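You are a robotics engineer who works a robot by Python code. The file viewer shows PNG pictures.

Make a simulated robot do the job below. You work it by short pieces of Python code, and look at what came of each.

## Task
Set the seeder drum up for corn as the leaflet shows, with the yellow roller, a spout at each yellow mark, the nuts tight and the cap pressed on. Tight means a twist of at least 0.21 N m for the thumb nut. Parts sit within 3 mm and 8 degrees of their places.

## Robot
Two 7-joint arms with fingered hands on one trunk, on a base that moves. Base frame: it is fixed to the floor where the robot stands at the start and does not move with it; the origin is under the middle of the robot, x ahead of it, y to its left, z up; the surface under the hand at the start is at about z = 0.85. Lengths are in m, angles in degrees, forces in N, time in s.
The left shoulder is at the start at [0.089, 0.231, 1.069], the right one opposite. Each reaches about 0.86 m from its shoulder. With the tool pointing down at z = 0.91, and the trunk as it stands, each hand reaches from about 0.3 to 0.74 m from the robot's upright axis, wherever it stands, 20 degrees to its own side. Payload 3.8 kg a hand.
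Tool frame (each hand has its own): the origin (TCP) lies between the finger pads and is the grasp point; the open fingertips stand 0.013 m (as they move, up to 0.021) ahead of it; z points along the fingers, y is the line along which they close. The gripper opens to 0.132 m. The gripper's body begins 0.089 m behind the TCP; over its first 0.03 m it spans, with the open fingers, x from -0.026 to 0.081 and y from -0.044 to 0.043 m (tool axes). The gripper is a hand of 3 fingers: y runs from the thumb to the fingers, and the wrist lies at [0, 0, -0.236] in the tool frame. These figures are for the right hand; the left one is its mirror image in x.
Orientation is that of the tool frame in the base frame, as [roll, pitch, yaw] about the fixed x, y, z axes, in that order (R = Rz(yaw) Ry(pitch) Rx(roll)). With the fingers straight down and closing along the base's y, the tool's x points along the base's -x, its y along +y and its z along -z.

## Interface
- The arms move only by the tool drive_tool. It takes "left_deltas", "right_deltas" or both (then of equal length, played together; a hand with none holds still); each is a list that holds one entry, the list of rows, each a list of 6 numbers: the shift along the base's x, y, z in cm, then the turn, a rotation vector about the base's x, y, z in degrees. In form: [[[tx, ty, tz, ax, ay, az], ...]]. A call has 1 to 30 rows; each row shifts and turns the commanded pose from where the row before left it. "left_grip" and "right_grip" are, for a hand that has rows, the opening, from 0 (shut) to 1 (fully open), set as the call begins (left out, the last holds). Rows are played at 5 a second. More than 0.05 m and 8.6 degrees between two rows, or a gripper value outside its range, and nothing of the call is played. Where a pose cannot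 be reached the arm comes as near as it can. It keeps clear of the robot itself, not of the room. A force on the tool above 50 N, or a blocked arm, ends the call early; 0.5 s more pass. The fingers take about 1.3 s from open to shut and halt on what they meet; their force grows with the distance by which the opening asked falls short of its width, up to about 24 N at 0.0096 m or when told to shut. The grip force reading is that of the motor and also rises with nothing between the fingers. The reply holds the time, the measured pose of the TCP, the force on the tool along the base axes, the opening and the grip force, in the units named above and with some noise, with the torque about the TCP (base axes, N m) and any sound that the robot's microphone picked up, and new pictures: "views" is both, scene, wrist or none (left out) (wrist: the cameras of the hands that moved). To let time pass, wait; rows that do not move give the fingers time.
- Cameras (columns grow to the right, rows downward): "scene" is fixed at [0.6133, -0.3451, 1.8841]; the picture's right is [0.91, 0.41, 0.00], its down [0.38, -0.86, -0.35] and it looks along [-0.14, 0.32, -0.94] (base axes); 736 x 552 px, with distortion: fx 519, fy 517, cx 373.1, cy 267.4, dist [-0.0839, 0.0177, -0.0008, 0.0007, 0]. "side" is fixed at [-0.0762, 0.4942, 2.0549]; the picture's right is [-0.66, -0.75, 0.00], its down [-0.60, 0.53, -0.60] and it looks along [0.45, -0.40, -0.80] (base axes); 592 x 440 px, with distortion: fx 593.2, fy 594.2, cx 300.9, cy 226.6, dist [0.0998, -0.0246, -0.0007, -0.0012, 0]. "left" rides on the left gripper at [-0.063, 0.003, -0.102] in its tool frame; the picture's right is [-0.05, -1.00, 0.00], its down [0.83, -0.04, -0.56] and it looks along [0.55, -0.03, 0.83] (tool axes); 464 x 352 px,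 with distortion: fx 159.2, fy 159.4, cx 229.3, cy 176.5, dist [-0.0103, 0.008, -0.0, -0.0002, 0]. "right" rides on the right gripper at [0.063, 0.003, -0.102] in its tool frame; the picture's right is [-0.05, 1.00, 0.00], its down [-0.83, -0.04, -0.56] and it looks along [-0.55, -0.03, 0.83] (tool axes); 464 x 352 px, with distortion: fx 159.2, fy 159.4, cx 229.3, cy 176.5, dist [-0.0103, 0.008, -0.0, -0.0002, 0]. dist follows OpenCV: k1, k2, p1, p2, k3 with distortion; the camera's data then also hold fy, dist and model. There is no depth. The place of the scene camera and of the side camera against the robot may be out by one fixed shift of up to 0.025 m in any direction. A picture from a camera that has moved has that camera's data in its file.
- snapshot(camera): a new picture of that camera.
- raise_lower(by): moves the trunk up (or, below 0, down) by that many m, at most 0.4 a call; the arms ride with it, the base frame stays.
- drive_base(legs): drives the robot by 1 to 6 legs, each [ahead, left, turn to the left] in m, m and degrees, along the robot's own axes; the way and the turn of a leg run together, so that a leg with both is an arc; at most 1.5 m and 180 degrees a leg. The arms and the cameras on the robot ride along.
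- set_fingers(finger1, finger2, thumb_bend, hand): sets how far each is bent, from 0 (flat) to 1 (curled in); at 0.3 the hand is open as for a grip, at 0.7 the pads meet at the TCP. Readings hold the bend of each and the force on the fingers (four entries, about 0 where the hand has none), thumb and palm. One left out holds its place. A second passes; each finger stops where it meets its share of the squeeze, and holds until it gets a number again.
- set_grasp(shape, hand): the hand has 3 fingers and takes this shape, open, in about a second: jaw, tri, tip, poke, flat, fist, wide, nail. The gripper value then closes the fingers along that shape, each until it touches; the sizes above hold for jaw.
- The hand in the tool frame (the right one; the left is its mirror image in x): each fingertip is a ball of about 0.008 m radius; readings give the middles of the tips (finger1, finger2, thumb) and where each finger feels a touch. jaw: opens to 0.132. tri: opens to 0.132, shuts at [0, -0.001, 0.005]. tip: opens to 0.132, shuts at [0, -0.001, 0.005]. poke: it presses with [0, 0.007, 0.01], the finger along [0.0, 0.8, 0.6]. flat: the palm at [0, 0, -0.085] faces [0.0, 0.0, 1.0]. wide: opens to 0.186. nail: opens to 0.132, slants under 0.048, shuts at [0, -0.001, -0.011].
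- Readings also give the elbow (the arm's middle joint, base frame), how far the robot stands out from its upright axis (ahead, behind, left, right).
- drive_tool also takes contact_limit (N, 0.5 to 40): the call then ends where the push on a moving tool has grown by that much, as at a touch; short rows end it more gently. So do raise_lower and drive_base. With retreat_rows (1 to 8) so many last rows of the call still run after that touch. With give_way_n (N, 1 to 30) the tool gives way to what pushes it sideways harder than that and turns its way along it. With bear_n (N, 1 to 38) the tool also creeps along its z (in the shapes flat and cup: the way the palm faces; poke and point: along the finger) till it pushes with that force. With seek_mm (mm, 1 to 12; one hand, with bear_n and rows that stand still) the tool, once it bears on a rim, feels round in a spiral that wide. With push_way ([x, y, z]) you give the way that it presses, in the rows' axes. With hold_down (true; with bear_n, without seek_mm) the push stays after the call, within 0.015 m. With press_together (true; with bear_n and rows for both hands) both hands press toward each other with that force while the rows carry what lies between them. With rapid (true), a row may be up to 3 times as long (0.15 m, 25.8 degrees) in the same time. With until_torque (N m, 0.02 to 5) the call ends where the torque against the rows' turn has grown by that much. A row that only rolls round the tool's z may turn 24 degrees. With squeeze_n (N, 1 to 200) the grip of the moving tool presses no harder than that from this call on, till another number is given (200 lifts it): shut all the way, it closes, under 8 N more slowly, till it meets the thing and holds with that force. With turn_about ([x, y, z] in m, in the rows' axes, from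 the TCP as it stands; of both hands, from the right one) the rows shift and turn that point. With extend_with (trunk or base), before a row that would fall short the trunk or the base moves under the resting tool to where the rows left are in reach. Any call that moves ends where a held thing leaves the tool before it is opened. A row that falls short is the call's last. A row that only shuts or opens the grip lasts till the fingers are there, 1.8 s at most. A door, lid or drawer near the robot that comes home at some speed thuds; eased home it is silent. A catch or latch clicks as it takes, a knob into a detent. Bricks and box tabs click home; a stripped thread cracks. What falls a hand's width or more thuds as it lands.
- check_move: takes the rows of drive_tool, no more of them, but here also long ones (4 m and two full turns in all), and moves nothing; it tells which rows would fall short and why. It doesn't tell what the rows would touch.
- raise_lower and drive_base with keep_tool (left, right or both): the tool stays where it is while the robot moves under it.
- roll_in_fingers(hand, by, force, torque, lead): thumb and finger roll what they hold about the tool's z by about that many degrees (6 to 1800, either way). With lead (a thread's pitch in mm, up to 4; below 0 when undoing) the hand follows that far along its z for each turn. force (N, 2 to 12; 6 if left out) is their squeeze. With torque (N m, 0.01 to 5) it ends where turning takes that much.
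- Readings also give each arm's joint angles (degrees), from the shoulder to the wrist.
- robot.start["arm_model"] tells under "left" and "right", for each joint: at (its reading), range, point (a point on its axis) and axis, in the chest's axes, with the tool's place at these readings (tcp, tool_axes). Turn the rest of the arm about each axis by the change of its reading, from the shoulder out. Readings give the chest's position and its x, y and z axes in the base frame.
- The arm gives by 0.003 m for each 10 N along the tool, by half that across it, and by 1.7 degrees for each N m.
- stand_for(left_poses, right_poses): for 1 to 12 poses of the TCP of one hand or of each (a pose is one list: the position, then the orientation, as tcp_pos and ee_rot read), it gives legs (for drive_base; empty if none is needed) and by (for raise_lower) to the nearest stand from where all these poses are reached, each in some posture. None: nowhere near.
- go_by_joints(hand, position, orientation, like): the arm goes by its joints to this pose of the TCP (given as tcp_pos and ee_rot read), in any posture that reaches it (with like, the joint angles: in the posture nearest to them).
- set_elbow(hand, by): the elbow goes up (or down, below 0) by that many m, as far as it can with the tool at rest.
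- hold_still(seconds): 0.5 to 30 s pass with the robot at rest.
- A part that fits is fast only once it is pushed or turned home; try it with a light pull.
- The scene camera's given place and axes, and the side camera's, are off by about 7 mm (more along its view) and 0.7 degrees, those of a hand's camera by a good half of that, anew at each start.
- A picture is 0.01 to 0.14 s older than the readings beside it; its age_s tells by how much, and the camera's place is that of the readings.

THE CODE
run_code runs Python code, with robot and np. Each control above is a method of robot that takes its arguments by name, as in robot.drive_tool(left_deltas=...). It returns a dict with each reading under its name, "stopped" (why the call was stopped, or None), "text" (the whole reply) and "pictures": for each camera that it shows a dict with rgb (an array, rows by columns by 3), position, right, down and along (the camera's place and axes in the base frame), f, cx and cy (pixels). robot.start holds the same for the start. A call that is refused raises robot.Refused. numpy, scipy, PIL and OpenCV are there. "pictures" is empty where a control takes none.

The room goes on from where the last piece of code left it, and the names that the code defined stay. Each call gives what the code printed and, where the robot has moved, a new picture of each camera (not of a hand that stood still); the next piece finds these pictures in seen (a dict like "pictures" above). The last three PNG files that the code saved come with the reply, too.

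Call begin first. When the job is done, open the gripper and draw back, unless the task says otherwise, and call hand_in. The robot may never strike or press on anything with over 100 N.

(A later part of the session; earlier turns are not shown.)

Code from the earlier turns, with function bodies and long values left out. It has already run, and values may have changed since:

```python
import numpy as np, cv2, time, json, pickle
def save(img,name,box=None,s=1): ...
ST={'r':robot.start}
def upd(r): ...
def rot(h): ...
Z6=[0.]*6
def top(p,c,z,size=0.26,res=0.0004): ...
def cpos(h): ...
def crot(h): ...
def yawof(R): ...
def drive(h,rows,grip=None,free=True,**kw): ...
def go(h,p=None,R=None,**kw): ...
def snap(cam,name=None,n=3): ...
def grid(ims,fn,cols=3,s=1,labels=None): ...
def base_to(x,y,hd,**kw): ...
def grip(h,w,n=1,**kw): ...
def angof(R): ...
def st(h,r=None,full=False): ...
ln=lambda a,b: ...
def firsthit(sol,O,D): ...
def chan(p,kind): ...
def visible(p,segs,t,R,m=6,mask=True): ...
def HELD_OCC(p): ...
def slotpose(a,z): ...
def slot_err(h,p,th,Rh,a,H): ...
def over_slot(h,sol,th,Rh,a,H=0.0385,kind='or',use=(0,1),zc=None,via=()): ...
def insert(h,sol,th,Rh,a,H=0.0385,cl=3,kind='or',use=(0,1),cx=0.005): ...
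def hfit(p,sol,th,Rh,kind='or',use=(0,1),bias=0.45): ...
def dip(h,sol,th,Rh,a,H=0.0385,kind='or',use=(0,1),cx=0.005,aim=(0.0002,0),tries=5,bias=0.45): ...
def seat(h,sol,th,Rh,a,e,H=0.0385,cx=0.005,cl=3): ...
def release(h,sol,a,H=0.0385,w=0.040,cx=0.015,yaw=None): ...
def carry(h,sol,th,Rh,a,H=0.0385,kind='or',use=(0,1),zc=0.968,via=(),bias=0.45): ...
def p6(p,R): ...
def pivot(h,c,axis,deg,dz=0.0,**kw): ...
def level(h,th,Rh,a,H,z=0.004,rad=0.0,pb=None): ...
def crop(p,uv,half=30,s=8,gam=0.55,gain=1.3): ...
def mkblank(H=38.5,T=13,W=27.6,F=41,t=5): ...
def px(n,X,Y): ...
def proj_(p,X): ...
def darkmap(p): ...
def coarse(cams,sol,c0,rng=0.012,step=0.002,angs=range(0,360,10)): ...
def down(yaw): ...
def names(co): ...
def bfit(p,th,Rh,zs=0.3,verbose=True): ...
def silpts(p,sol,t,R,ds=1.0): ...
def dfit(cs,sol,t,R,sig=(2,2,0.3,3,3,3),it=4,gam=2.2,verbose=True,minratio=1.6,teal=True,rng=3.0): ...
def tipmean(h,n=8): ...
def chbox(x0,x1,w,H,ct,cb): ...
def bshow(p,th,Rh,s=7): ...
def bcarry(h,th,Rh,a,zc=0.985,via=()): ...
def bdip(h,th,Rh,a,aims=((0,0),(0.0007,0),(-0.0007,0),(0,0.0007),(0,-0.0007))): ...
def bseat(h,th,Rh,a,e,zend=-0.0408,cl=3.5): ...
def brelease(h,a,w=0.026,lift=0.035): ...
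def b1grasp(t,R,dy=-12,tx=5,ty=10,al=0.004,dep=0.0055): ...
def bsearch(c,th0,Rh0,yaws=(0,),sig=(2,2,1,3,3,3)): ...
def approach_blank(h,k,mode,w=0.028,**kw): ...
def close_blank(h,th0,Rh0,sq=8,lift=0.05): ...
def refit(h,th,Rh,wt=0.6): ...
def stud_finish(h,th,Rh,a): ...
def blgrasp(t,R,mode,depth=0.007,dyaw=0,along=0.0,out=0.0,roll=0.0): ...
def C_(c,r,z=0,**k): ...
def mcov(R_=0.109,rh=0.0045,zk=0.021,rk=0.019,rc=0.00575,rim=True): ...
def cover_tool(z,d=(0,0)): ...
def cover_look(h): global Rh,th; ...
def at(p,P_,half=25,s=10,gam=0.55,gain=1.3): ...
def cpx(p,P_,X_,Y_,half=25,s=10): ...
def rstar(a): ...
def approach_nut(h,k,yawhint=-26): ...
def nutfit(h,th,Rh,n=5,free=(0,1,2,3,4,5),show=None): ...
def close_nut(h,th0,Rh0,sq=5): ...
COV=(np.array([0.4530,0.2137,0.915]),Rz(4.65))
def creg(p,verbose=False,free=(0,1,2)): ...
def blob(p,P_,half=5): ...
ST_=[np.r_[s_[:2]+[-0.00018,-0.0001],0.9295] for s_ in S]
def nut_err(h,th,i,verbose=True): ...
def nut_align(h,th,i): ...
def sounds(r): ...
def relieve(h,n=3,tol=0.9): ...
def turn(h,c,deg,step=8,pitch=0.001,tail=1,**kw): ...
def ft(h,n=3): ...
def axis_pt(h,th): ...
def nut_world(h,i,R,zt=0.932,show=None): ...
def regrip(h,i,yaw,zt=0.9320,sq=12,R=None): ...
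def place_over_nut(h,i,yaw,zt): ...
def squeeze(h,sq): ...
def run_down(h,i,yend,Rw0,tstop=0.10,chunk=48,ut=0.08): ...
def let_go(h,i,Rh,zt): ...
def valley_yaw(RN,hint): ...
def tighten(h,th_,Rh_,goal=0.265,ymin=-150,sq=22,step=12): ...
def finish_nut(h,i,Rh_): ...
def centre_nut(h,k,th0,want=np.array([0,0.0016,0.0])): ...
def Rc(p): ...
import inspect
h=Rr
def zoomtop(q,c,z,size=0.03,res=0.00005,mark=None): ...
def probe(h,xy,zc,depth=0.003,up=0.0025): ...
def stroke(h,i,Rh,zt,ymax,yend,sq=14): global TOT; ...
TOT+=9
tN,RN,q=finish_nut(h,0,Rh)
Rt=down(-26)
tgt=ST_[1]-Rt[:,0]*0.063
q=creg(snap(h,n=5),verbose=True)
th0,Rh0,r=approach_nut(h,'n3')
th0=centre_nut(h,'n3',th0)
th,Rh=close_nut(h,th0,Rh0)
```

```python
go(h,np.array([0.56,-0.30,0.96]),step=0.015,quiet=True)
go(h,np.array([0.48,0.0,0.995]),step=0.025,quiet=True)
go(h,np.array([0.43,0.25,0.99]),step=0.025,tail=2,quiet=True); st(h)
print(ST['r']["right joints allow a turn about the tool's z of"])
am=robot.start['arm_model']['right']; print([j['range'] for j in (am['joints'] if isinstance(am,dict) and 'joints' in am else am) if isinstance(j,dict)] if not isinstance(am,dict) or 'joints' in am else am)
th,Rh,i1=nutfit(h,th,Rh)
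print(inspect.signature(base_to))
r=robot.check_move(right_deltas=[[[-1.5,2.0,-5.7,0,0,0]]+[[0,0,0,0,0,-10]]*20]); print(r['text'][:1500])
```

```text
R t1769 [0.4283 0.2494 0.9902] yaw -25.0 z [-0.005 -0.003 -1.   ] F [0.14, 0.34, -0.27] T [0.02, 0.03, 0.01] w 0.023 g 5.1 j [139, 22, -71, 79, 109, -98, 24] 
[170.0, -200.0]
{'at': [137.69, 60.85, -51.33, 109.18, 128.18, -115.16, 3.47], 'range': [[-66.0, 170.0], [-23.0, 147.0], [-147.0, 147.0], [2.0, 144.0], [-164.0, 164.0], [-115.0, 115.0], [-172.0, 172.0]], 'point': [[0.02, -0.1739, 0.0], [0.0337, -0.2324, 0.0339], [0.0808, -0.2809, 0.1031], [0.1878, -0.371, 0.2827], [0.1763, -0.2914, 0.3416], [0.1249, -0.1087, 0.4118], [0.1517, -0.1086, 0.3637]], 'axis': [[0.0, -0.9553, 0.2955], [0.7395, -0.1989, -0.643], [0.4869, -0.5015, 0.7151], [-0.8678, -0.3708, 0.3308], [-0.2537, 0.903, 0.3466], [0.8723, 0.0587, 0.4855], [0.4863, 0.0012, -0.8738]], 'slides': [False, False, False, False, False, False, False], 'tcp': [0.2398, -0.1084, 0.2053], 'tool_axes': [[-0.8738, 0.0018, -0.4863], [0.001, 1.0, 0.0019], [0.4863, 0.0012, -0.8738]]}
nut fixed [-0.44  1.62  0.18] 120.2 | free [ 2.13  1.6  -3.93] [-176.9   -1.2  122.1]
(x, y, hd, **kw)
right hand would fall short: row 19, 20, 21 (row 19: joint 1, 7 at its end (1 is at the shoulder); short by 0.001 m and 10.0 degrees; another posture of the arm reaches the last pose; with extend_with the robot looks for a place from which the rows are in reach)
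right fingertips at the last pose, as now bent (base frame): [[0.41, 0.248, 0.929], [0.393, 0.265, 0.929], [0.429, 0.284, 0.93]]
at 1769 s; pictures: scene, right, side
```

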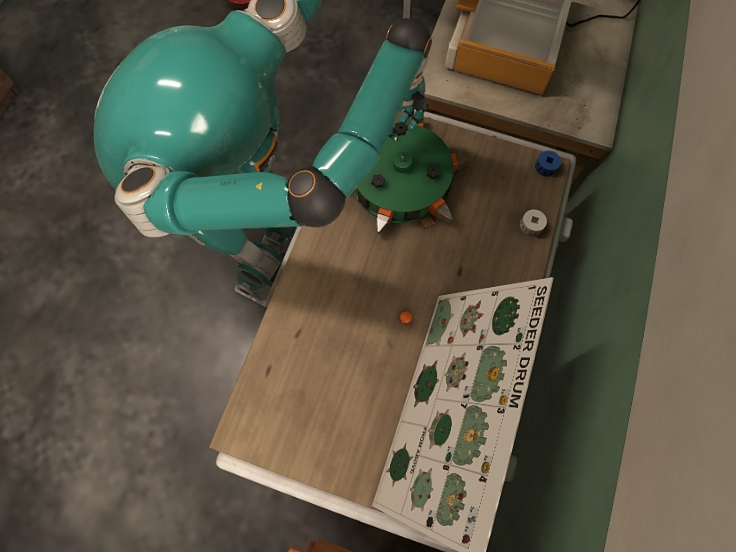

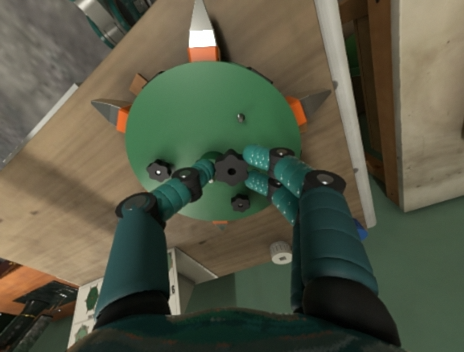

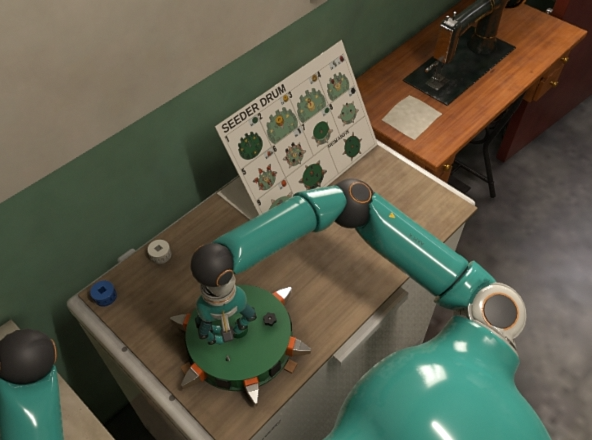

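```python
print(ST['r']['right_elbow'], ST['r'].get('left_elbow'), [k for k in ST['r'].keys()])
r=upd(robot.set_elbow(hand='right',by=0.12)); st(h,full=True); print(r['text'][:300]); print(ST['r']["right joints allow a turn about the tool's z of"])
th,Rh,i1=nutfit(h,th,Rh)
```

```text
[0.4005, -0.0435, 1.1748] [0.1965, 0.647, 1.1563] ['stopped', 'text', 'time_s', 'left_tcp_pos', 'left_ee_rot', 'left_contact_force', 'left_mean force', 'left_wrist_torque', 'left_width', 'left_grip_force', 'left_shape', 'left_bend', 'left_finger forces', 'left_fingertips', 'left_joint angles', 'left_elbow', 'right_tcp_pos', 'right_ee_rot', 'right_contact_force', 'right_mean force', 'right_wrist_torque', 'right_width', 'right_grip_force', 'right_shape', 'right_bend', 'right_finger forces', 'right_fingertips', 'right_touch', 'right_joint angles', 'right_elbow', "right joints allow a turn about the tool's z of", 'trunk travel left (down, up)', 'robot x, y, heading', 'stands out', 'chest position', 'chest axes', 'stops so far', 'pictures']
R t1771 [0.4285 0.2494 0.9901] yaw -25.0 z [-0.005 -0.002 -1.   ] F [-0.4, -0.1, -0.8] T [-0.01, -0.01, 0.0] w 0.023 g 5.3 j [168, 21, -114, 79, 148, -72, 4] 
   el [0.3127, -0.0207, 1.2921] tips [[0.0112, 0.0181, 0.004], [-0.0116, 0.0182, 0.0051], [0.0004, -0.0207, 0.0041]] ff [2.7, 1.6, 0.1, 0.1, 3.7, 0.0] bend [0.64, 0.63, 0.63]
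   >> right_touch: [[0.0073, 0.0144, 0.005], [-0.0081, 0.0135, 0.0058], [0.0002, -0.0128, 0.0044]]
time_s: 1770.9
left_tcp_pos: [0.5108, 0.634, 1.1191]
left_ee_rot: [-171.0, 31.6, -116.6]
left_contact_force: [0.3, 0.3, 0.9]
left_wrist_torque: [-0.02, 0.01, 0.02]
left_width: 0.1192
left_grip_force: 0.0
left_shape: tip
left_bend: [0.34, 0.34, 0.34]
left_finger forces: [0.1, 0.0, 0.0, 0.1, 0.1, 0.0]
Traceback (most recent call last):
  File "code204", line 3, in <module>
    r=upd(robot.set_elbow(hand='right',by=0.12)); st(h,full=True); print(r['text'][:300]); print(ST['r']["right joints allow a turn about the tool's z of"])
                                                                                                 ~~~~~~~^^^^^^^^^^^^^^^^^^^^^^^^^^^^^^^^^^^^^^^^^^^^^^^^^^^
KeyError: "right joints allow a turn about the tool's z of"
at 1771 s; pictures: scene, side
```

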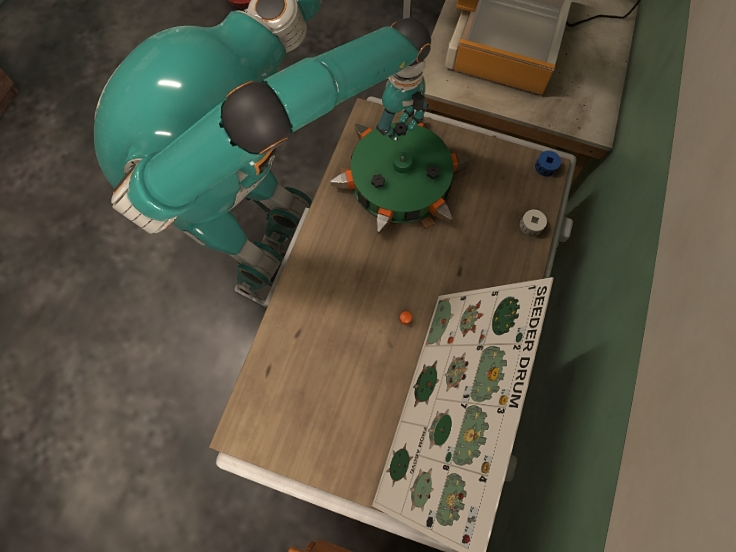

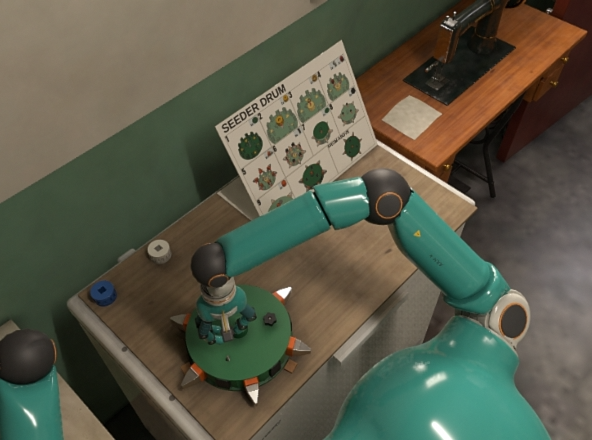

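```python
def yawu(R): 
    y=yawof(R); return y-360 if y>60 else y
SI=1
th,Rh,i1=nutfit(h,th,Rh)
Rt=down(-8)
# camera straight above the stud first, same yaw as for placing
tgt=ST_[1]-Rt[:,0]*0.063; tgt[2]=0.99
go(h,tgt,Rt,step=0.015,tail=3,quiet=True); st(h)
q=creg(snap(h,n=5),verbose=True); print(q['position'])
z1=zoomtop(q,ST_[1],0.9295)
hv=ST_[1]-Rt@th+[0,0,0.0164+0.012]
go(h,np.r_[hv[:2],0.99],Rt,step=0.015,quiet=True)
r=go(h,hv,Rt,step=0.008,tail=3,contact_limit=3)
th,Rh,i1=nutfit(h,th,Rh); e,q=nut_err(h,th,1)
grid([z1,i1],'a.png',2)
```

```text
nut fixed [-0.25  1.59  0.18] 120.4 | free [ 2.11  1.59 -3.59] [-177.    -1.1  122. ]
R t1772 [0.4777 0.2596 0.9905] yaw -7.9 z [-0.001  0.002 -1.   ] F [0.56, -0.07, 0.1] T [0.0, -0.02, 0.04] w 0.023 g 4.6 j [154, 20, -98, 66, 130, -85, -11] 
fit d [0.76 0.96 0.48 0.   0.   0.  ] score 0.69 t [0.4537 0.2147 0.9155] ang 4.7
[0.4127 0.2717 1.0941]
R t1776 [0.4145 0.2674 0.958 ] yaw -8.0 z [-0.001  0.002 -1.   ] F [0.17, 0.09, -0.57] T [0.01, 0.02, -0.01] w 0.023 g 4.9 j [151, 22, -91, 81, 123, -81, 4] 
nut fixed [-0.25  1.57  0.18] 120.7 | free [ 0.17  1.6  -0.52] [178.8  -0.2 120.9]
err [ 0.98 -1.11 12.26] reg [ 0.8 -1.   0.3] tilt [-0.     0.002]
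Traceback (most recent call last):
  File "code205", line 16, in <module>
    grid([z1,i1],'a.png',2)
    ~~~~^^^^^^^^^^^^^^^^^^^
ValueError: all the input array dimensions except for the concatenation axis must match exactly, but along dimension 0, the array at index 0 has size 600 and the array at index 1 has size 512
at 1776 s; pictures: scene, right, side
```

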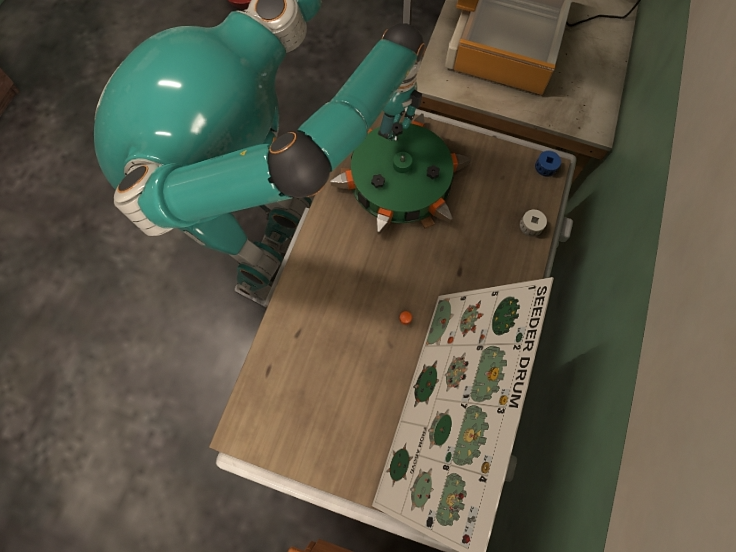

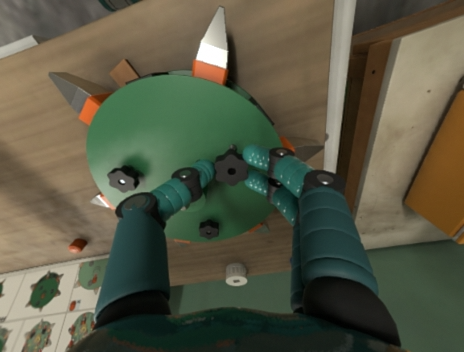

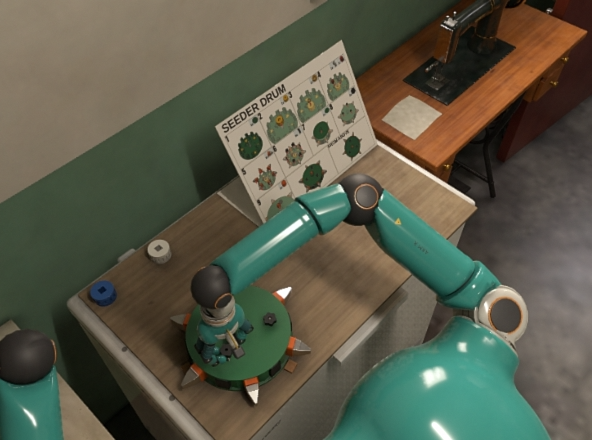

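```python
save(z1,'b.png')
e=nut_align(h,th,1)
th,Rh,i1=nutfit(h,th,Rh); e,q=nut_err(h,th,1); save(i1,'a.png'); st(h)
```

```text
err [ 0.96 -1.13 12.18] reg [ 0.8 -1.   0.2] tilt [-0.     0.002]
err [ 0.44 -0.28  7.57] reg [ 0.6 -0.9 -0.1] tilt [-0.001  0.001]
err [ 0.51 -0.14  3.13] reg [ 1.  -0.3  0.6] tilt [-0.     0.003]
err [-0.5   0.28  2.16] reg [ 1.  -0.9  0.4] tilt [0.    0.002]
err [ 0.76 -0.14  2.52] reg [ 1.2 -0.5  0.9] tilt [0.    0.002]
err [ 0.74 -0.21  2.49] reg [ 1.4 -0.6  1. ] tilt [-0.     0.002]
nut fixed [-0.27  1.58  0.18] 120.8 | free [ 0.3   1.61 -0.77] [178.9  -0.4 121.1]
err [-0.63  0.33  2.39] reg [ 1.1 -0.8  0.7] tilt [-0.     0.002]
R t1780 [0.4128 0.2694 0.9482] yaw -8.0 z [-0.001  0.002 -1.   ] F [0.17, -0.08, -0.05] T [0.04, 0.0, 0.0] w 0.023 g 4.4 j [150, 21, -91, 82, 122, -80, 5]
at 1780 s; pictures: scene, right, side, b.png, a.png
```

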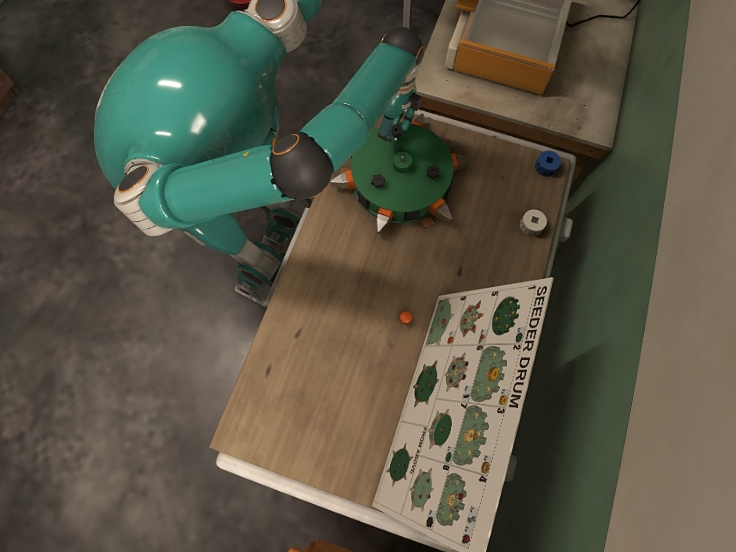

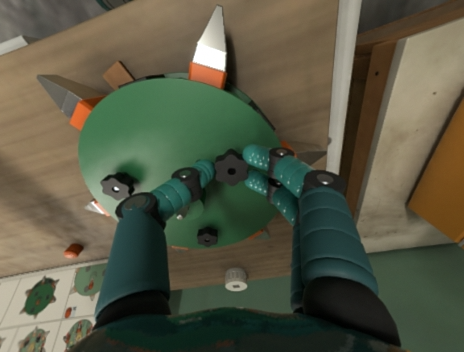

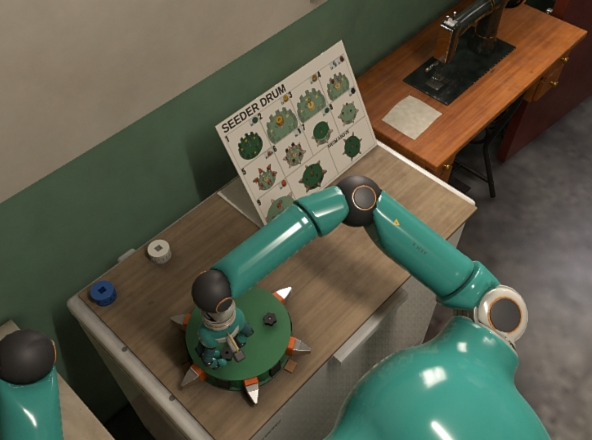

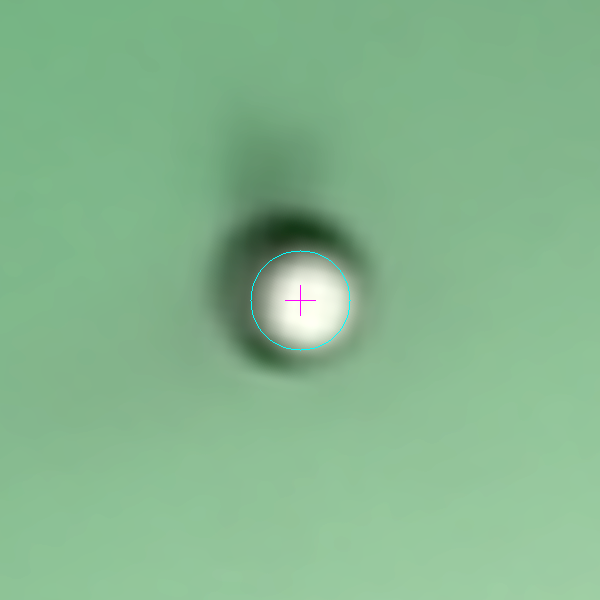

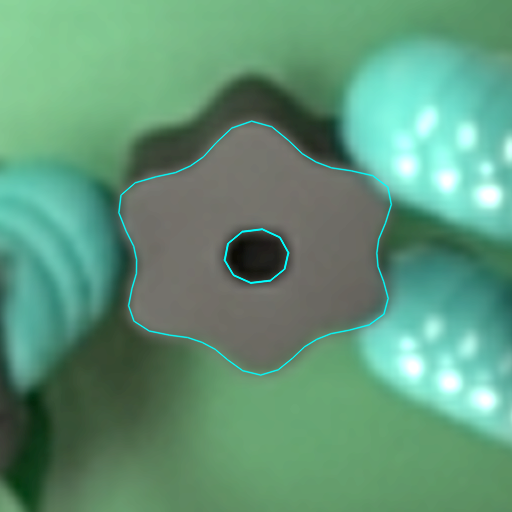

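```python
drive(h,[[0.04,-0.015,-0.1,0,0,0],Z6,Z6],free=False); e,q=nut_err(h,th,1)
for k in range(6):
    r=drive(h,[[0,0,-0.07,0,0,0]]*4+[Z6],free=False,contact_limit=2)
    F=relieve(h,2,1.0); e,q=nut_err(h,th,1); print(k,bool(r['stopped']),F.round(1),sounds(r),cpos(h).round(4))
    if r['stopped'] or F[2]>1.0 or e[2]<-0.0125: break
th,Rh,i1=nutfit(h,th,Rh); save(i1,'a.png'); st(h)
```

```text
err [-0.64  0.39  1.24] reg [ 0.9 -0.1  0.7] tilt [-0.     0.002]
err [-0.76  0.02 -2.35] reg [ 0.7 -0.7  0.8] tilt [-0.001  0.002]
0 False [ 0.3 -0.1  0.7] [] [0.4129 0.2688 0.9428]
err [-0.48 -0.02 -4.91] reg [ 0.9 -0.6  0.7] tilt [0.    0.001]
1 False [ 0.3 -0.5  0.1] [] [0.4129 0.2688 0.94  ]
err [-0.3   0.47 -7.72] reg [ 0.4 -0.2  0.9] tilt [0.001 0.002]
2 False [ 0.5 -0.2  0.3] [] [0.4129 0.2688 0.9372]
err [ -0.33   0.26 -10.36] reg [ 0.8 -0.2  0.5] tilt [-0.     0.002]
3 False [ 0.9 -0.1 -0. ] [] [0.4129 0.2688 0.9344]
err [  0.09   0.23 -11.43] reg [-0.2 -0.1 -0.3] tilt [0.    0.003]
4 True [ 0.7 -0.3  0.4] [] [0.4148 0.2677 0.9351]
nut fixed [-0.94  1.32  0.18] 120.5 | free [-0.1   1.38 -1.19] [179.9  -0.4 120.5]
R t1790 [0.4148 0.2677 0.9351] yaw -8.0 z [-0.001  0.002 -1.   ] F [0.73, -0.31, 0.43] T [-0.04, 0.01, 0.02] w 0.0228 g 5.5 j [149, 21, -92, 83, 121, -79, 6]
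at 1790 s; pictures: scene, right, side, a.png
```

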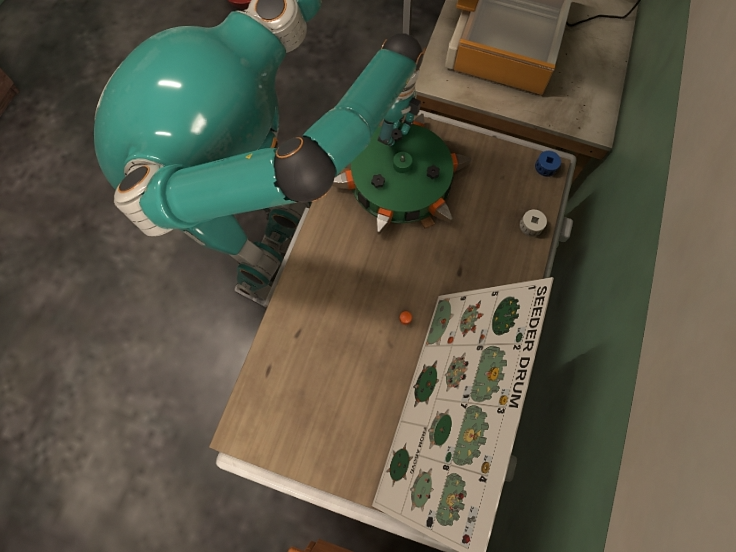

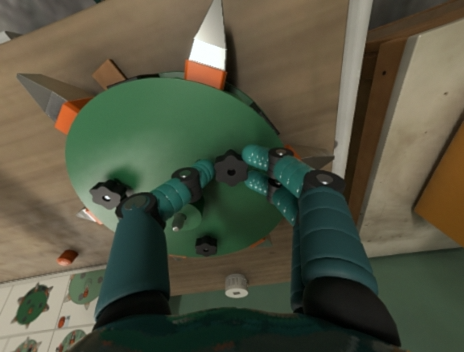

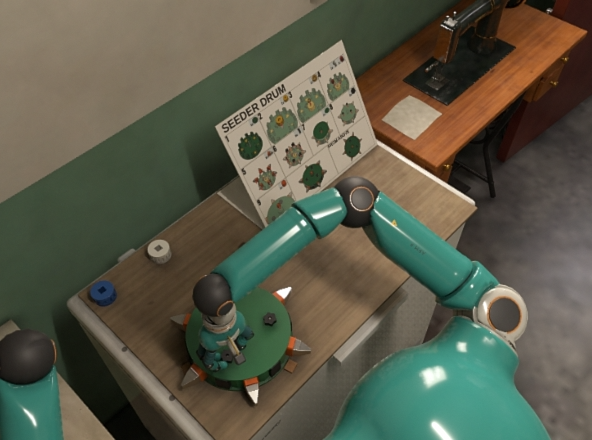

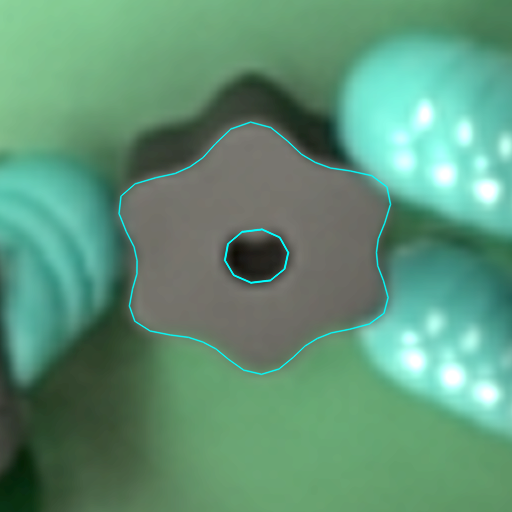

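```python
F=relieve(h,3,0.8); print(F.round(1))
r=drive(h,[[0,0,-0.03,0,0,0]]*3+[Z6],free=False,contact_limit=2); F,Tq=ft(h,3); print(bool(r['stopped']),F.round(1),Tq.round(3),cpos(h).round(4))
for k,a in enumerate([45,45,45,25,18]):
    r=turn(h,axis_pt(h,np.array([0,th[1],0])),-a,step=8 if k<3 else 4,until_torque=0.09)
    F=relieve(h,2,1.2); F,Tq=ft(h,2)
    print(round(yawu(rot(h)),1),'F',F.round(1),'T',Tq.round(3),'z',cpos(h)[2].round(4),'g',ST['r'][h+'_grip_force'],np.round(ST['r']['right_joint angles']),end=' '); th,Rh,i1=nutfit(h,th,Rh,n=3,show='a.png')
    if r['stopped'] or abs(Tq[2])>0.08: break
    if abs(F[2])>2.5: drive(h,[[0,0,np.clip(F[2]*0.02,-0.06,0.06),0,0,0],Z6],free=False)
```

```text
[ 0.6 -0.2  0.4]
True [1.2 0.5 0.8] [ 0.017 -0.003 -0.01 ] [0.4147 0.2676 0.9351]
-52.9 F [0.5 1.2 0. ] T [0.01  0.005 0.005] z 0.935 g 4.7 [154.  20. -98.  83. 128. -74.  48.] nut fixed [-1.5   2.15  0.17] 114.2 | free [-1.75  2.14  0.57] [178.9   0.9 114.1]
-98.1 F [0.7 1.  0.3] T [0.    0.005 0.035] z 0.9348 g 4.9 [154.  20. -98.  82. 127. -75.  93.] nut fixed [-1.84  2.01  0.17] 112.8 | free [-1.61  2.05 -0.24] [-178.6   -2.8  113.4]
-143.3 F [ 2.9 -0.3  0.5] T [ 0.005 -0.025  0.   ] z 0.9347 g 4.8 [154.  20. -98.  82. 128. -75. 138.] nut fixed [-1.3   2.36  0.17] 112.9 | free [-0.94  2.38 -0.42] [179.    0.  112.9]
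-168.1 F [ 2.3 -0.1 -0.1] T [-0.005 -0.01   0.01 ] z 0.9347 g 4.8 [ 157.   19. -102.   81.  132.  -72.  160.] nut fixed [-1.23  2.24  0.17] 112.0 | free [-1.19  2.25  0.09] [178.7   0.4 112.1]
-185.9 F [ 1.2 -2.6 -1.4] T [ 0.005 -0.015  0.03 ] z 0.9346 g 5.1 [ 162.   17. -110.   81.  141.  -68.  172.] nut fixed [-1.37  2.14  0.17] 111.5 | free [-1.1   2.15 -0.26] [178.7  -0.3 111.8]
at 1818 s; pictures: scene, right, side, a.png
```

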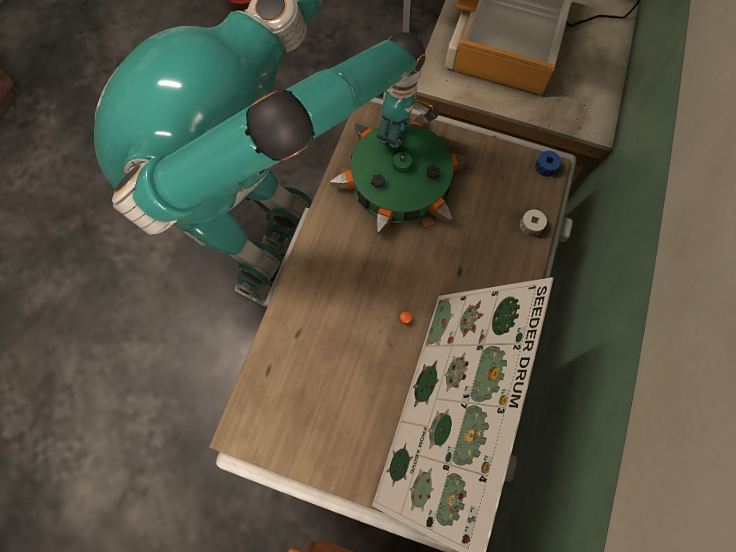

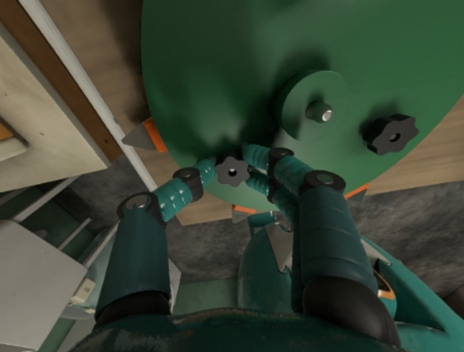

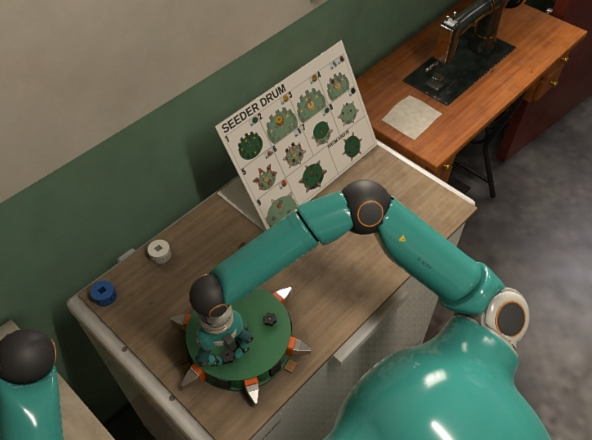

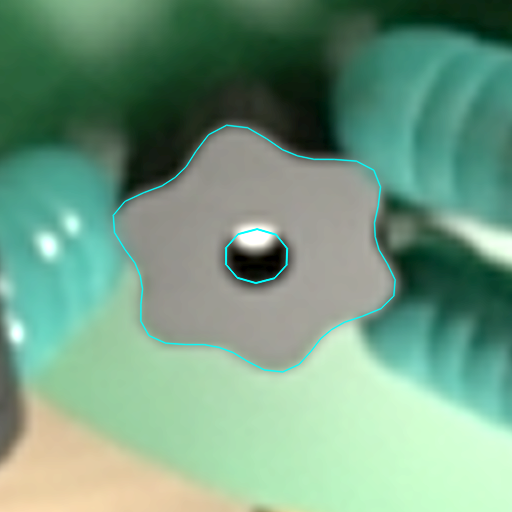

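```python
drive(h,[[0,0,0.06,0,0,0]]*2+[Z6],free=False); F,Tq=ft(h,3); print('pull',F.round(1)); drive(h,[[0,0,-0.06,0,0,0]]*2+[Z6],free=False)
def run_down(h,i,yend,Rw0,tstop=0.10,chunk=48,ut=0.08):
    yf=yawu if i==1 else yawof
    T=(cpos(h),crot(h)); Rh_=T[1].T@Rw0
    th_,Rh_,_=nutfit(h,np.array([0,0.0015,0.0]),Rh_,n=3)
    relieve(h,2,1.5)
    while yf(crot(h))>yend+4:
        y=yf(crot(h)); cax=axis_pt(h,np.array([0,th_[1],0])); r=turn(h,cax,-min(chunk,y-yend),step=8 if y>-130 else 5,until_torque=ut)
        F=relieve(h,2,1.8); F,Tq=ft(h,2)
        print(round(yf(rot(h)),1),'F',F.round(1),'T',Tq.round(3),'z',cpos(h)[2].round(4),'g',ST['r'][h+'_grip_force'],end=' '); th_,Rh_,i1=nutfit(h,th_,Rh_,n=3,show='a.png')
        if abs(F[2])>2.5: drive(h,[[0,0,np.clip(F[2]*0.02,-0.06,0.06),0,0,0],Z6],free=False)
        if r['stopped'] or abs(Tq[2])>tstop: break
    return th_,Rh_,Tq
def stroke(h,i,Rh,zt,ymax,yend,sq=14):
    global TOT
    tN,RN,q=let_go(h,i,Rh,zt)
    yw=valley_yaw(RN,ymax-30); zt=max(zt,0.9312)
    r=place_over_nut(h,i,yw,zt)
    if r['stopped']: print('STOP on placing'); return None
    squeeze(h,sq)
    th,Rh,Tq=run_down(h,i,yend,RN); TOT+=yw-yawu(crot(h)); print('total',round(TOT))
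    return th,Rh,Tq
TOT=169
if F[2]<-0.8:
    res=stroke(h,1,Rh,0.9332,6,-184)
    if res: th,Rh,Tq=res
```

```text
pull [ 0.1 -0.9 -2.2]
nut ang 1.7 off [-0.2 -0.5] top z 0.9331
R t1827 [0.4118 0.2682 0.9329] yaw 2.0 z [ 0.004 -0.002 -1.   ] F [-0.17, 0.07, -0.2] T [0.0, -0.01, -0.03] w 0.0344 g 0.1 j [139, 20, -78, 83, 108, -90, 1] 
nut fixed [-1.73  1.51  0.  ] -59.9 | free [ 0.06  1.59 -2.84] [179.8   1.3 -60.1]
-46.2 F [-0.2  0.8  0.2] T [-0.01  -0.025  0.01 ] z 0.9331 g 10.2 nut fixed [-1.74  2.11  0.  ] -62.5 | free [ 0.36  2.24 -3.39] [179.4   0.2 -62.7]
-94.0 F [1.9 0.6 0. ] T [-0.025 -0.02   0.025] z 0.9329 g 13.8 nut fixed [-1.7   2.61  0.  ] -64.0 | free [-0.54  2.66 -1.8 ] [179.8   1.  -63.8]
-142.3 F [ 1.7 -2.  -0. ] T [-0.015  0.015 -0.01 ] z 0.9328 g 13.9 nut fixed [-1.66  2.71  0.  ] -63.1 | free [-0.33  2.75 -2.14] [-179.6   -0.2  -63.2]
-184.2 F [ 1.  -2.9  0.1] T [-0.02  0.01  0.02] z 0.9327 g 13.3 nut fixed [-1.59  2.79  0.  ] -63.6 | free [-0.28  2.81 -2.08] [-179.1    0.7  -63.7]
total 355
at 1852 s; pictures: scene, side, b.png, a.png
```

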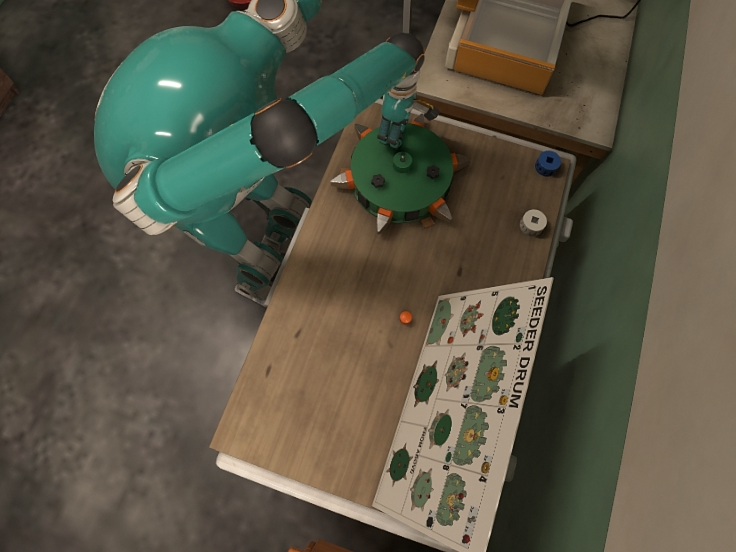

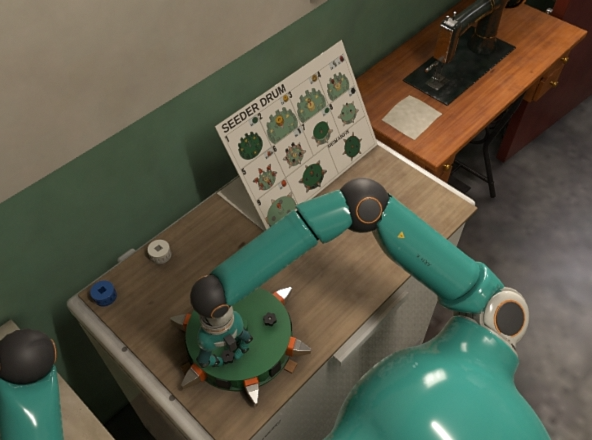

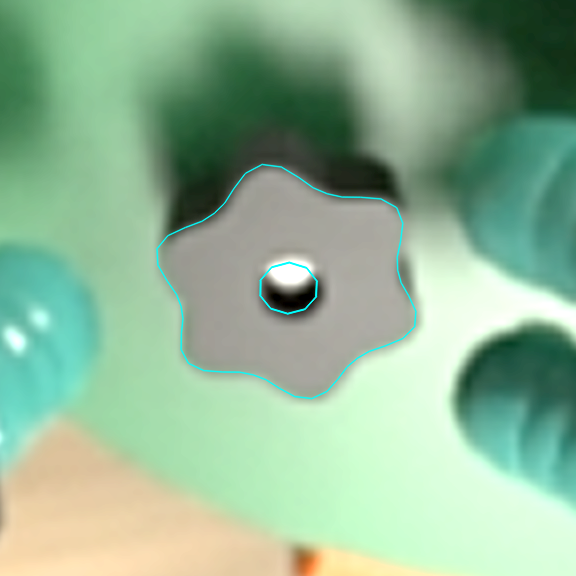

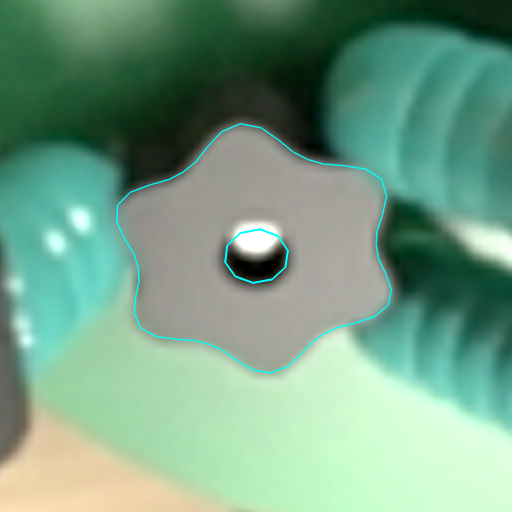

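```python
ST_[1]=np.array([0.4154,0.2694,0.9295])
for k in range(4):
    zt=0.9336-0.0034*TOT/1490
    res=stroke(h,1,Rh,zt,8,-184)
    if res is None: break
    th,Rh,Tq=res
    if abs(Tq[2])>0.085 or yawu(crot(h))>-175: break
```

```text
nut ang 1.5 off [-0.7 -0.2] top z 0.934
R t1859 [0.4146 0.2674 0.9331] yaw 1.3 z [-0.004  0.003 -1.   ] F [0.38, 0.45, 0.5] T [0.0, 0.0, 0.0] w 0.0353 g 0.1 j [138, 20, -78, 83, 108, -90, 1] 
nut fixed [0.31 2.24 0.  ] 121.0 | free [ 2.35  2.31 -3.36] [-178.5   -1.3  120.5]
-46.8 F [ 0.3 -0.9 -0.1] T [ 0.005 -0.01   0.01 ] z 0.9326 g 13.7 nut fixed [0.27 2.1  0.  ] 121.1 | free [ 1.93  2.18 -2.77] [-179.     0.   121.2]
-94.9 F [-0.4 -1.4 -0.1] T [-0.025  0.     0.04 ] z 0.9325 g 14.4 nut fixed [0.43 2.35 0.  ] 120.9 | free [ 2.08  2.36 -2.64] [-178.7   -0.3  120.8]
-142.5 F [-0.   0.3 -0.1] T [-0.01   0.005  0.07 ] z 0.9323 g 13.9 nut fixed [0.86 2.14 0.  ] 120.6 | free [ 1.54  2.17 -1.14] [179.6   0.4 120.6]
-184.3 F [-2.5 -0.3  0.3] T [0.01  0.005 0.02 ] z 0.9322 g 13.3 nut fixed [0.39 2.47 0.  ] 121.1 | free [ 1.52  2.46 -1.84] [-179.8   -0.4  121.3]
total 540
nut ang 55.0 off [-0.7  0.1] top z 0.9337
R t1887 [0.4146 0.2684 0.9331] yaw -5.2 z [ 0.  0. -1.] F [-0.26, 0.35, -0.38] T [0.0, 0.03, 0.02] w 0.0365 g 0.0 j [139, 20, -79, 82, 110, -89, 7] 
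nut fixed [1.25 1.62 0.  ] -59.9 | free [ 1.38  1.62 -0.24] [-179.    -0.6  -60. ]
-53.0 F [ 0.4 -1.4  0.3] T [ 0.005 -0.02   0.02 ] z 0.9321 g 13.9 nut fixed [1.23 1.76 0.  ] -59.5 | free [ 2.58  1.82 -2.28] [178.5  -0.  -59.6]
-101.1 F [-0.8 -0.9 -0.1] T [0.005 0.025 0.035] z 0.932 g 14.1 nut fixed [1.57 1.78 0.  ] -58.6 | free [ 2.08  1.79 -0.83] [-179.9    0.   -58.6]
-148.9 F [-1.   0.7  0.2] T [-0.035 -0.03   0.04 ] z 0.9318 g 14.1 nut fixed [1.73 1.62 0.  ] -59.9 | free [ 2.77  1.66 -1.74] [179.6  -0.6 -60. ]
-184.0 F [-0.   1.1  0.1] T [-0.015  0.     0.03 ] z 0.9317 g 13.6 nut fixed [1.82 1.6  0.  ] -59.1 | free [ 2.14  1.6  -0.55] [-179.    -1.   -59.3]
total 719
nut ang 55.4 off [-0.5 -0.2] top z 0.9332
R t1916 [0.414  0.2672 0.9324] yaw -4.5 z [ 0.002 -0.002 -1.   ] F [-0.08, 0.42, -0.27] T [0.01, -0.02, -0.02] w 0.0343 g 0.1 j [139, 20, -79, 83, 109, -89, 7] 
nut fixed [ 0.6  1.9 -0. ] 120.6 | free [0.14 1.84 0.81] [178.5   0.6 120.4]
-52.2 F [-0.9 -0.3  0. ] T [0.005 0.02  0.015] z 0.9318 g 14.5 nut fixed [ 0.75  1.91 -0.  ] 120.9 | free [ 1.15  1.93 -0.68] [-179.5    0.2  120.9]
-100.1 F [-0.6 -0.6 -0. ] T [0.    0.005 0.02 ] z 0.9316 g 13.7 nut fixed [ 0.54  1.95 -0.  ] 119.7 | free [ 1.13  1.97 -0.95] [-179.    -1.3  119.8]
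-148.3 F [ 0.2 -0.2 -0. ] T [ 0.015 -0.04  -0.005] z 0.9315 g 13.6 nut fixed [ 0.75  2.11 -0.  ] 119.7 | free [ 0.78  2.11 -0.06] [179.    0.7 119.6]
-183.8 F [-0.   0.1  0.2] T [-0.04   0.005  0.01 ] z 0.9314 g 14.1 nut fixed [ 0.83  2.11 -0.  ] 119.7 | free [-0.41  2.08  1.99] [177.4   2.1 119.4]
total 899
nut ang 56.8 off [-0.7 -0.1] top z 0.9328
R t1943 [0.4134 0.2692 0.9326] yaw -4.2 z [ 0.     0.002 -1.   ] F [0.36, -0.67, 0.11] T [-0.03, -0.02, 0.0] w 0.0334 g 0.1 j [140, 20, -79, 82, 110, -89, 6] 
nut fixed [ 0.28  1.15 -0.  ] -60.9 | free [0.21 1.15 0.11] [-178.5   -0.4  -61. ]
-52.1 F [-0.3  0.2 -0.1] T [0.    0.015 0.045] z 0.9313 g 14.5 nut fixed [ 0.08  1.15 -0.  ] -62.1 | free [ 0.25  1.16 -0.31] [-179.4   -1.4  -62.5]
-100.1 F [-0.9  0.3  0.1] T [0.015 0.01  0.025] z 0.9312 g 9.9 nut fixed [-0.03  1.55  0.  ] -63.6 | free [ 1.3   1.58 -2.12] [178.2   1.8 -63.6]
-147.9 F [0.1 0.1 0.1] T [-0.015  0.005  0.03 ] z 0.9311 g 9.8 nut fixed [-0.01  1.35 -0.  ] -64.6 | free [ 0.98  1.39 -1.59] [179.6  -0.4 -64.8]
-183.8 F [-0.3 -0.8 -0.2] T [-0.03  -0.01  -0.005] z 0.931 g 14.4 nut fixed [-0.18  1.78  0.  ] -65.0 | free [-0.82  1.78  1.04] [-177.4   -1.1  -65.1]
total 1079
at 1961 s; pictures: scene, side, b.png, a.png
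```

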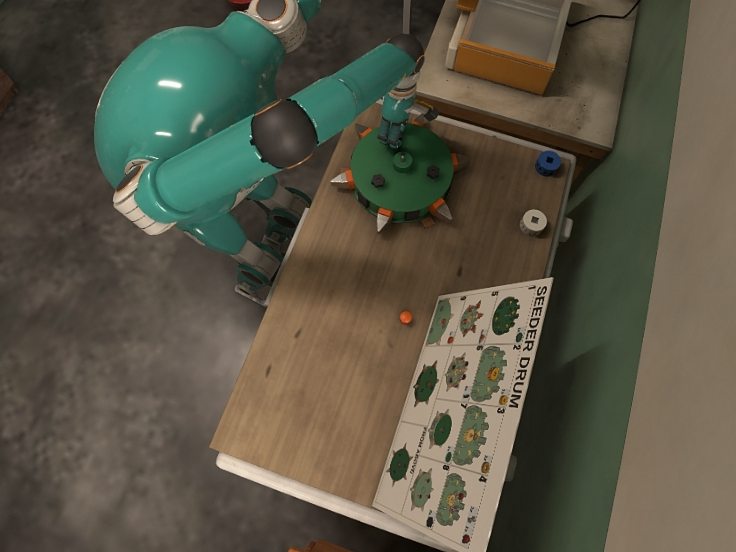

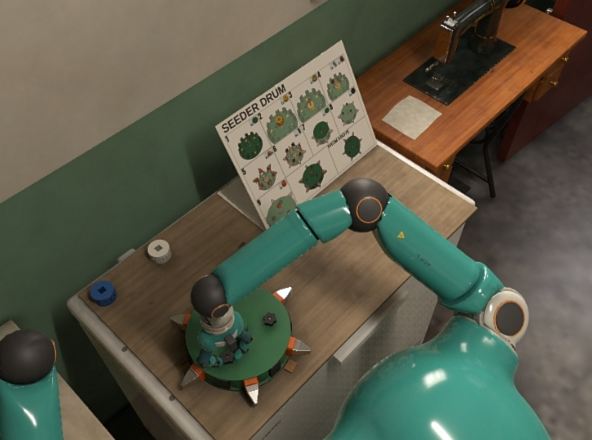

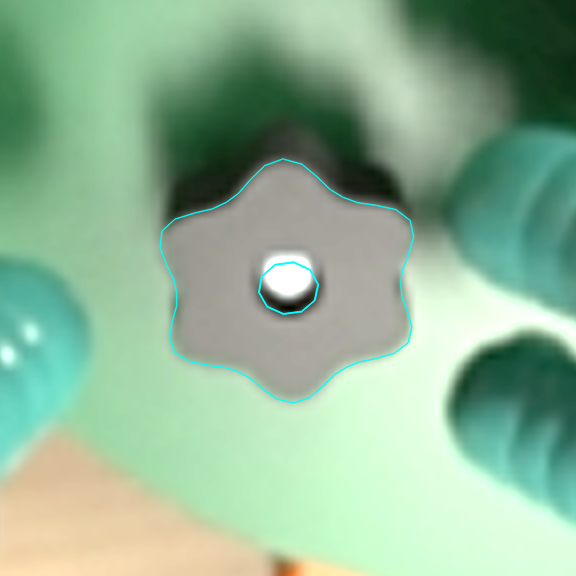

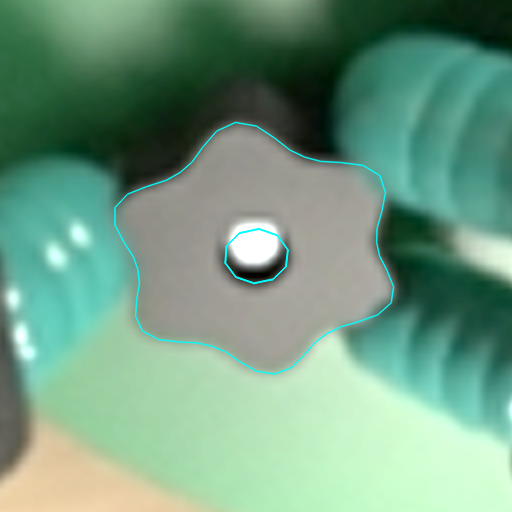

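```python
ST_[1]=np.array([0.4150,0.2694,0.9295])
for k in range(3):
    zt=0.9336-0.0034*TOT/1490
    res=stroke(h,1,Rh,zt,8,-184)
    if res is None: break
    th,Rh,Tq=res
    if abs(Tq[2])>0.085 or yawu(crot(h))>-175: break
```

```text
nut ang 1.4 off [-0.2 -0.6] top z 0.9316
R t1968 [0.4141 0.2688 0.9322] yaw 1.0 z [ 0.    -0.002 -1.   ] F [0.21, -0.03, -0.1] T [0.02, 0.0, 0.03] w 0.0355 g 0.0 j [139, 20, -78, 82, 109, -89, 1] 
nut fixed [ 0.61  1.79 -0.  ] 120.0 | free [ 0.85  1.8  -0.4 ] [180.    0.3 119.9]
-46.5 F [-0.7  0.5  0.3] T [-0.005  0.01   0.015] z 0.9309 g 10.0 nut fixed [ 0.79  2.03 -0.  ] 120.2 | free [ 1.46  2.05 -1.1 ] [-179.7    0.8  120. ]
-94.6 F [-0.3  0.3  0. ] T [0.01  0.025 0.005] z 0.9307 g 9.5 nut fixed [ 1.1   2.21 -0.  ] 118.1 | free [ 2.    2.19 -1.46] [-177.9    0.6  117.8]
-142.6 F [-0.2  0.3 -0.2] T [ 0.01 -0.01  0.04] z 0.9306 g 9.8 nut fixed [ 1.    2.34 -0.  ] 118.1 | free [ 1.34  2.34 -0.54] [179.8   1.6 117.9]
-184.1 F [-0.6  0.2  0.1] T [0.   0.03 0.04] z 0.9305 g 9.8 nut fixed [ 0.6   2.55 -0.  ] 116.6 | free [0.57 2.56 0.05] [178.2  -0.1 116.9]
total 1264
nut ang 59.7 off [0.  0.6] top z 0.9314
R t1994 [0.4148 0.2685 0.9294] yaw -1.0 z [ 0.     0.002 -1.   ] F [0.07, -0.18, -0.06] T [-0.01, -0.03, 0.04] w 0.0342 g 0.1 j [138, 20, -79, 83, 108, -89, 3] 
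nut fixed [0.87 1.96 0.  ] -59.7 | free [ 1.53  1.99 -1.1 ] [-179.     0.8  -59.7]
-48.5 F [ 0.3 -0.2  0. ] T [ 0.02  -0.02   0.025] z 0.9302 g 13.7 nut fixed [0.75 1.94 0.  ] -60.5 | free [0.53 1.93 0.34] [-178.    -0.9  -60.3]
-96.6 F [-0.5 -0.1 -0. ] T [0.01  0.015 0.03 ] z 0.9301 g 13.7 nut fixed [0.86 2.22 0.  ] -61.6 | free [ 2.84  2.23 -3.18] [176.7   0.4 -61.9]
-144.7 F [-0.4  0.3 -0.4] T [-0.01   0.01   0.035] z 0.93 g 13.6 nut fixed [1.   2.63 0.  ] -61.8 | free [ 1.2   2.62 -0.33] [-179.3   -2.2  -62.1]
-183.8 F [-1.5  1.8 -0. ] T [0.02 0.   0.04] z 0.9299 g 14.0 nut fixed [0.61 2.15 0.  ] -62.7 | free [-0.23  2.15  1.37] [-176.5   -1.2  -62.7]
total 1447
nut ang 59.1 off [0.4 0.3] top z 0.9296
R t2026 [0.4143 0.2682 0.9315] yaw -1.3 z [ 0.003 -0.    -1.   ] F [-0.08, 0.41, -0.06] T [0.03, 0.02, 0.0] w 0.0357 g 0.1 j [139, 20, -79, 83, 109, -89, 4] 
nut fixed [ 0.48  1.75 -0.  ] 120.0 | free [-0.91  1.68  2.23] [177.9   1.5 120.4]
  >> stopped in row 7 (right hand): the torque grew by the amount asked; the commanded pose is now the measured one []
-49.0 F [-0.4  1.   0.2] T [ 0.025 -0.015  0.08 ] z 0.9321 g 13.6 nut fixed [ 0.08  1.5  -0.  ] 118.7 | free [-2.08  1.43  3.44] [176.6   3.7 117.4]
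total 1495
at 2034 s; pictures: scene, right, side, b.png, a.png
```

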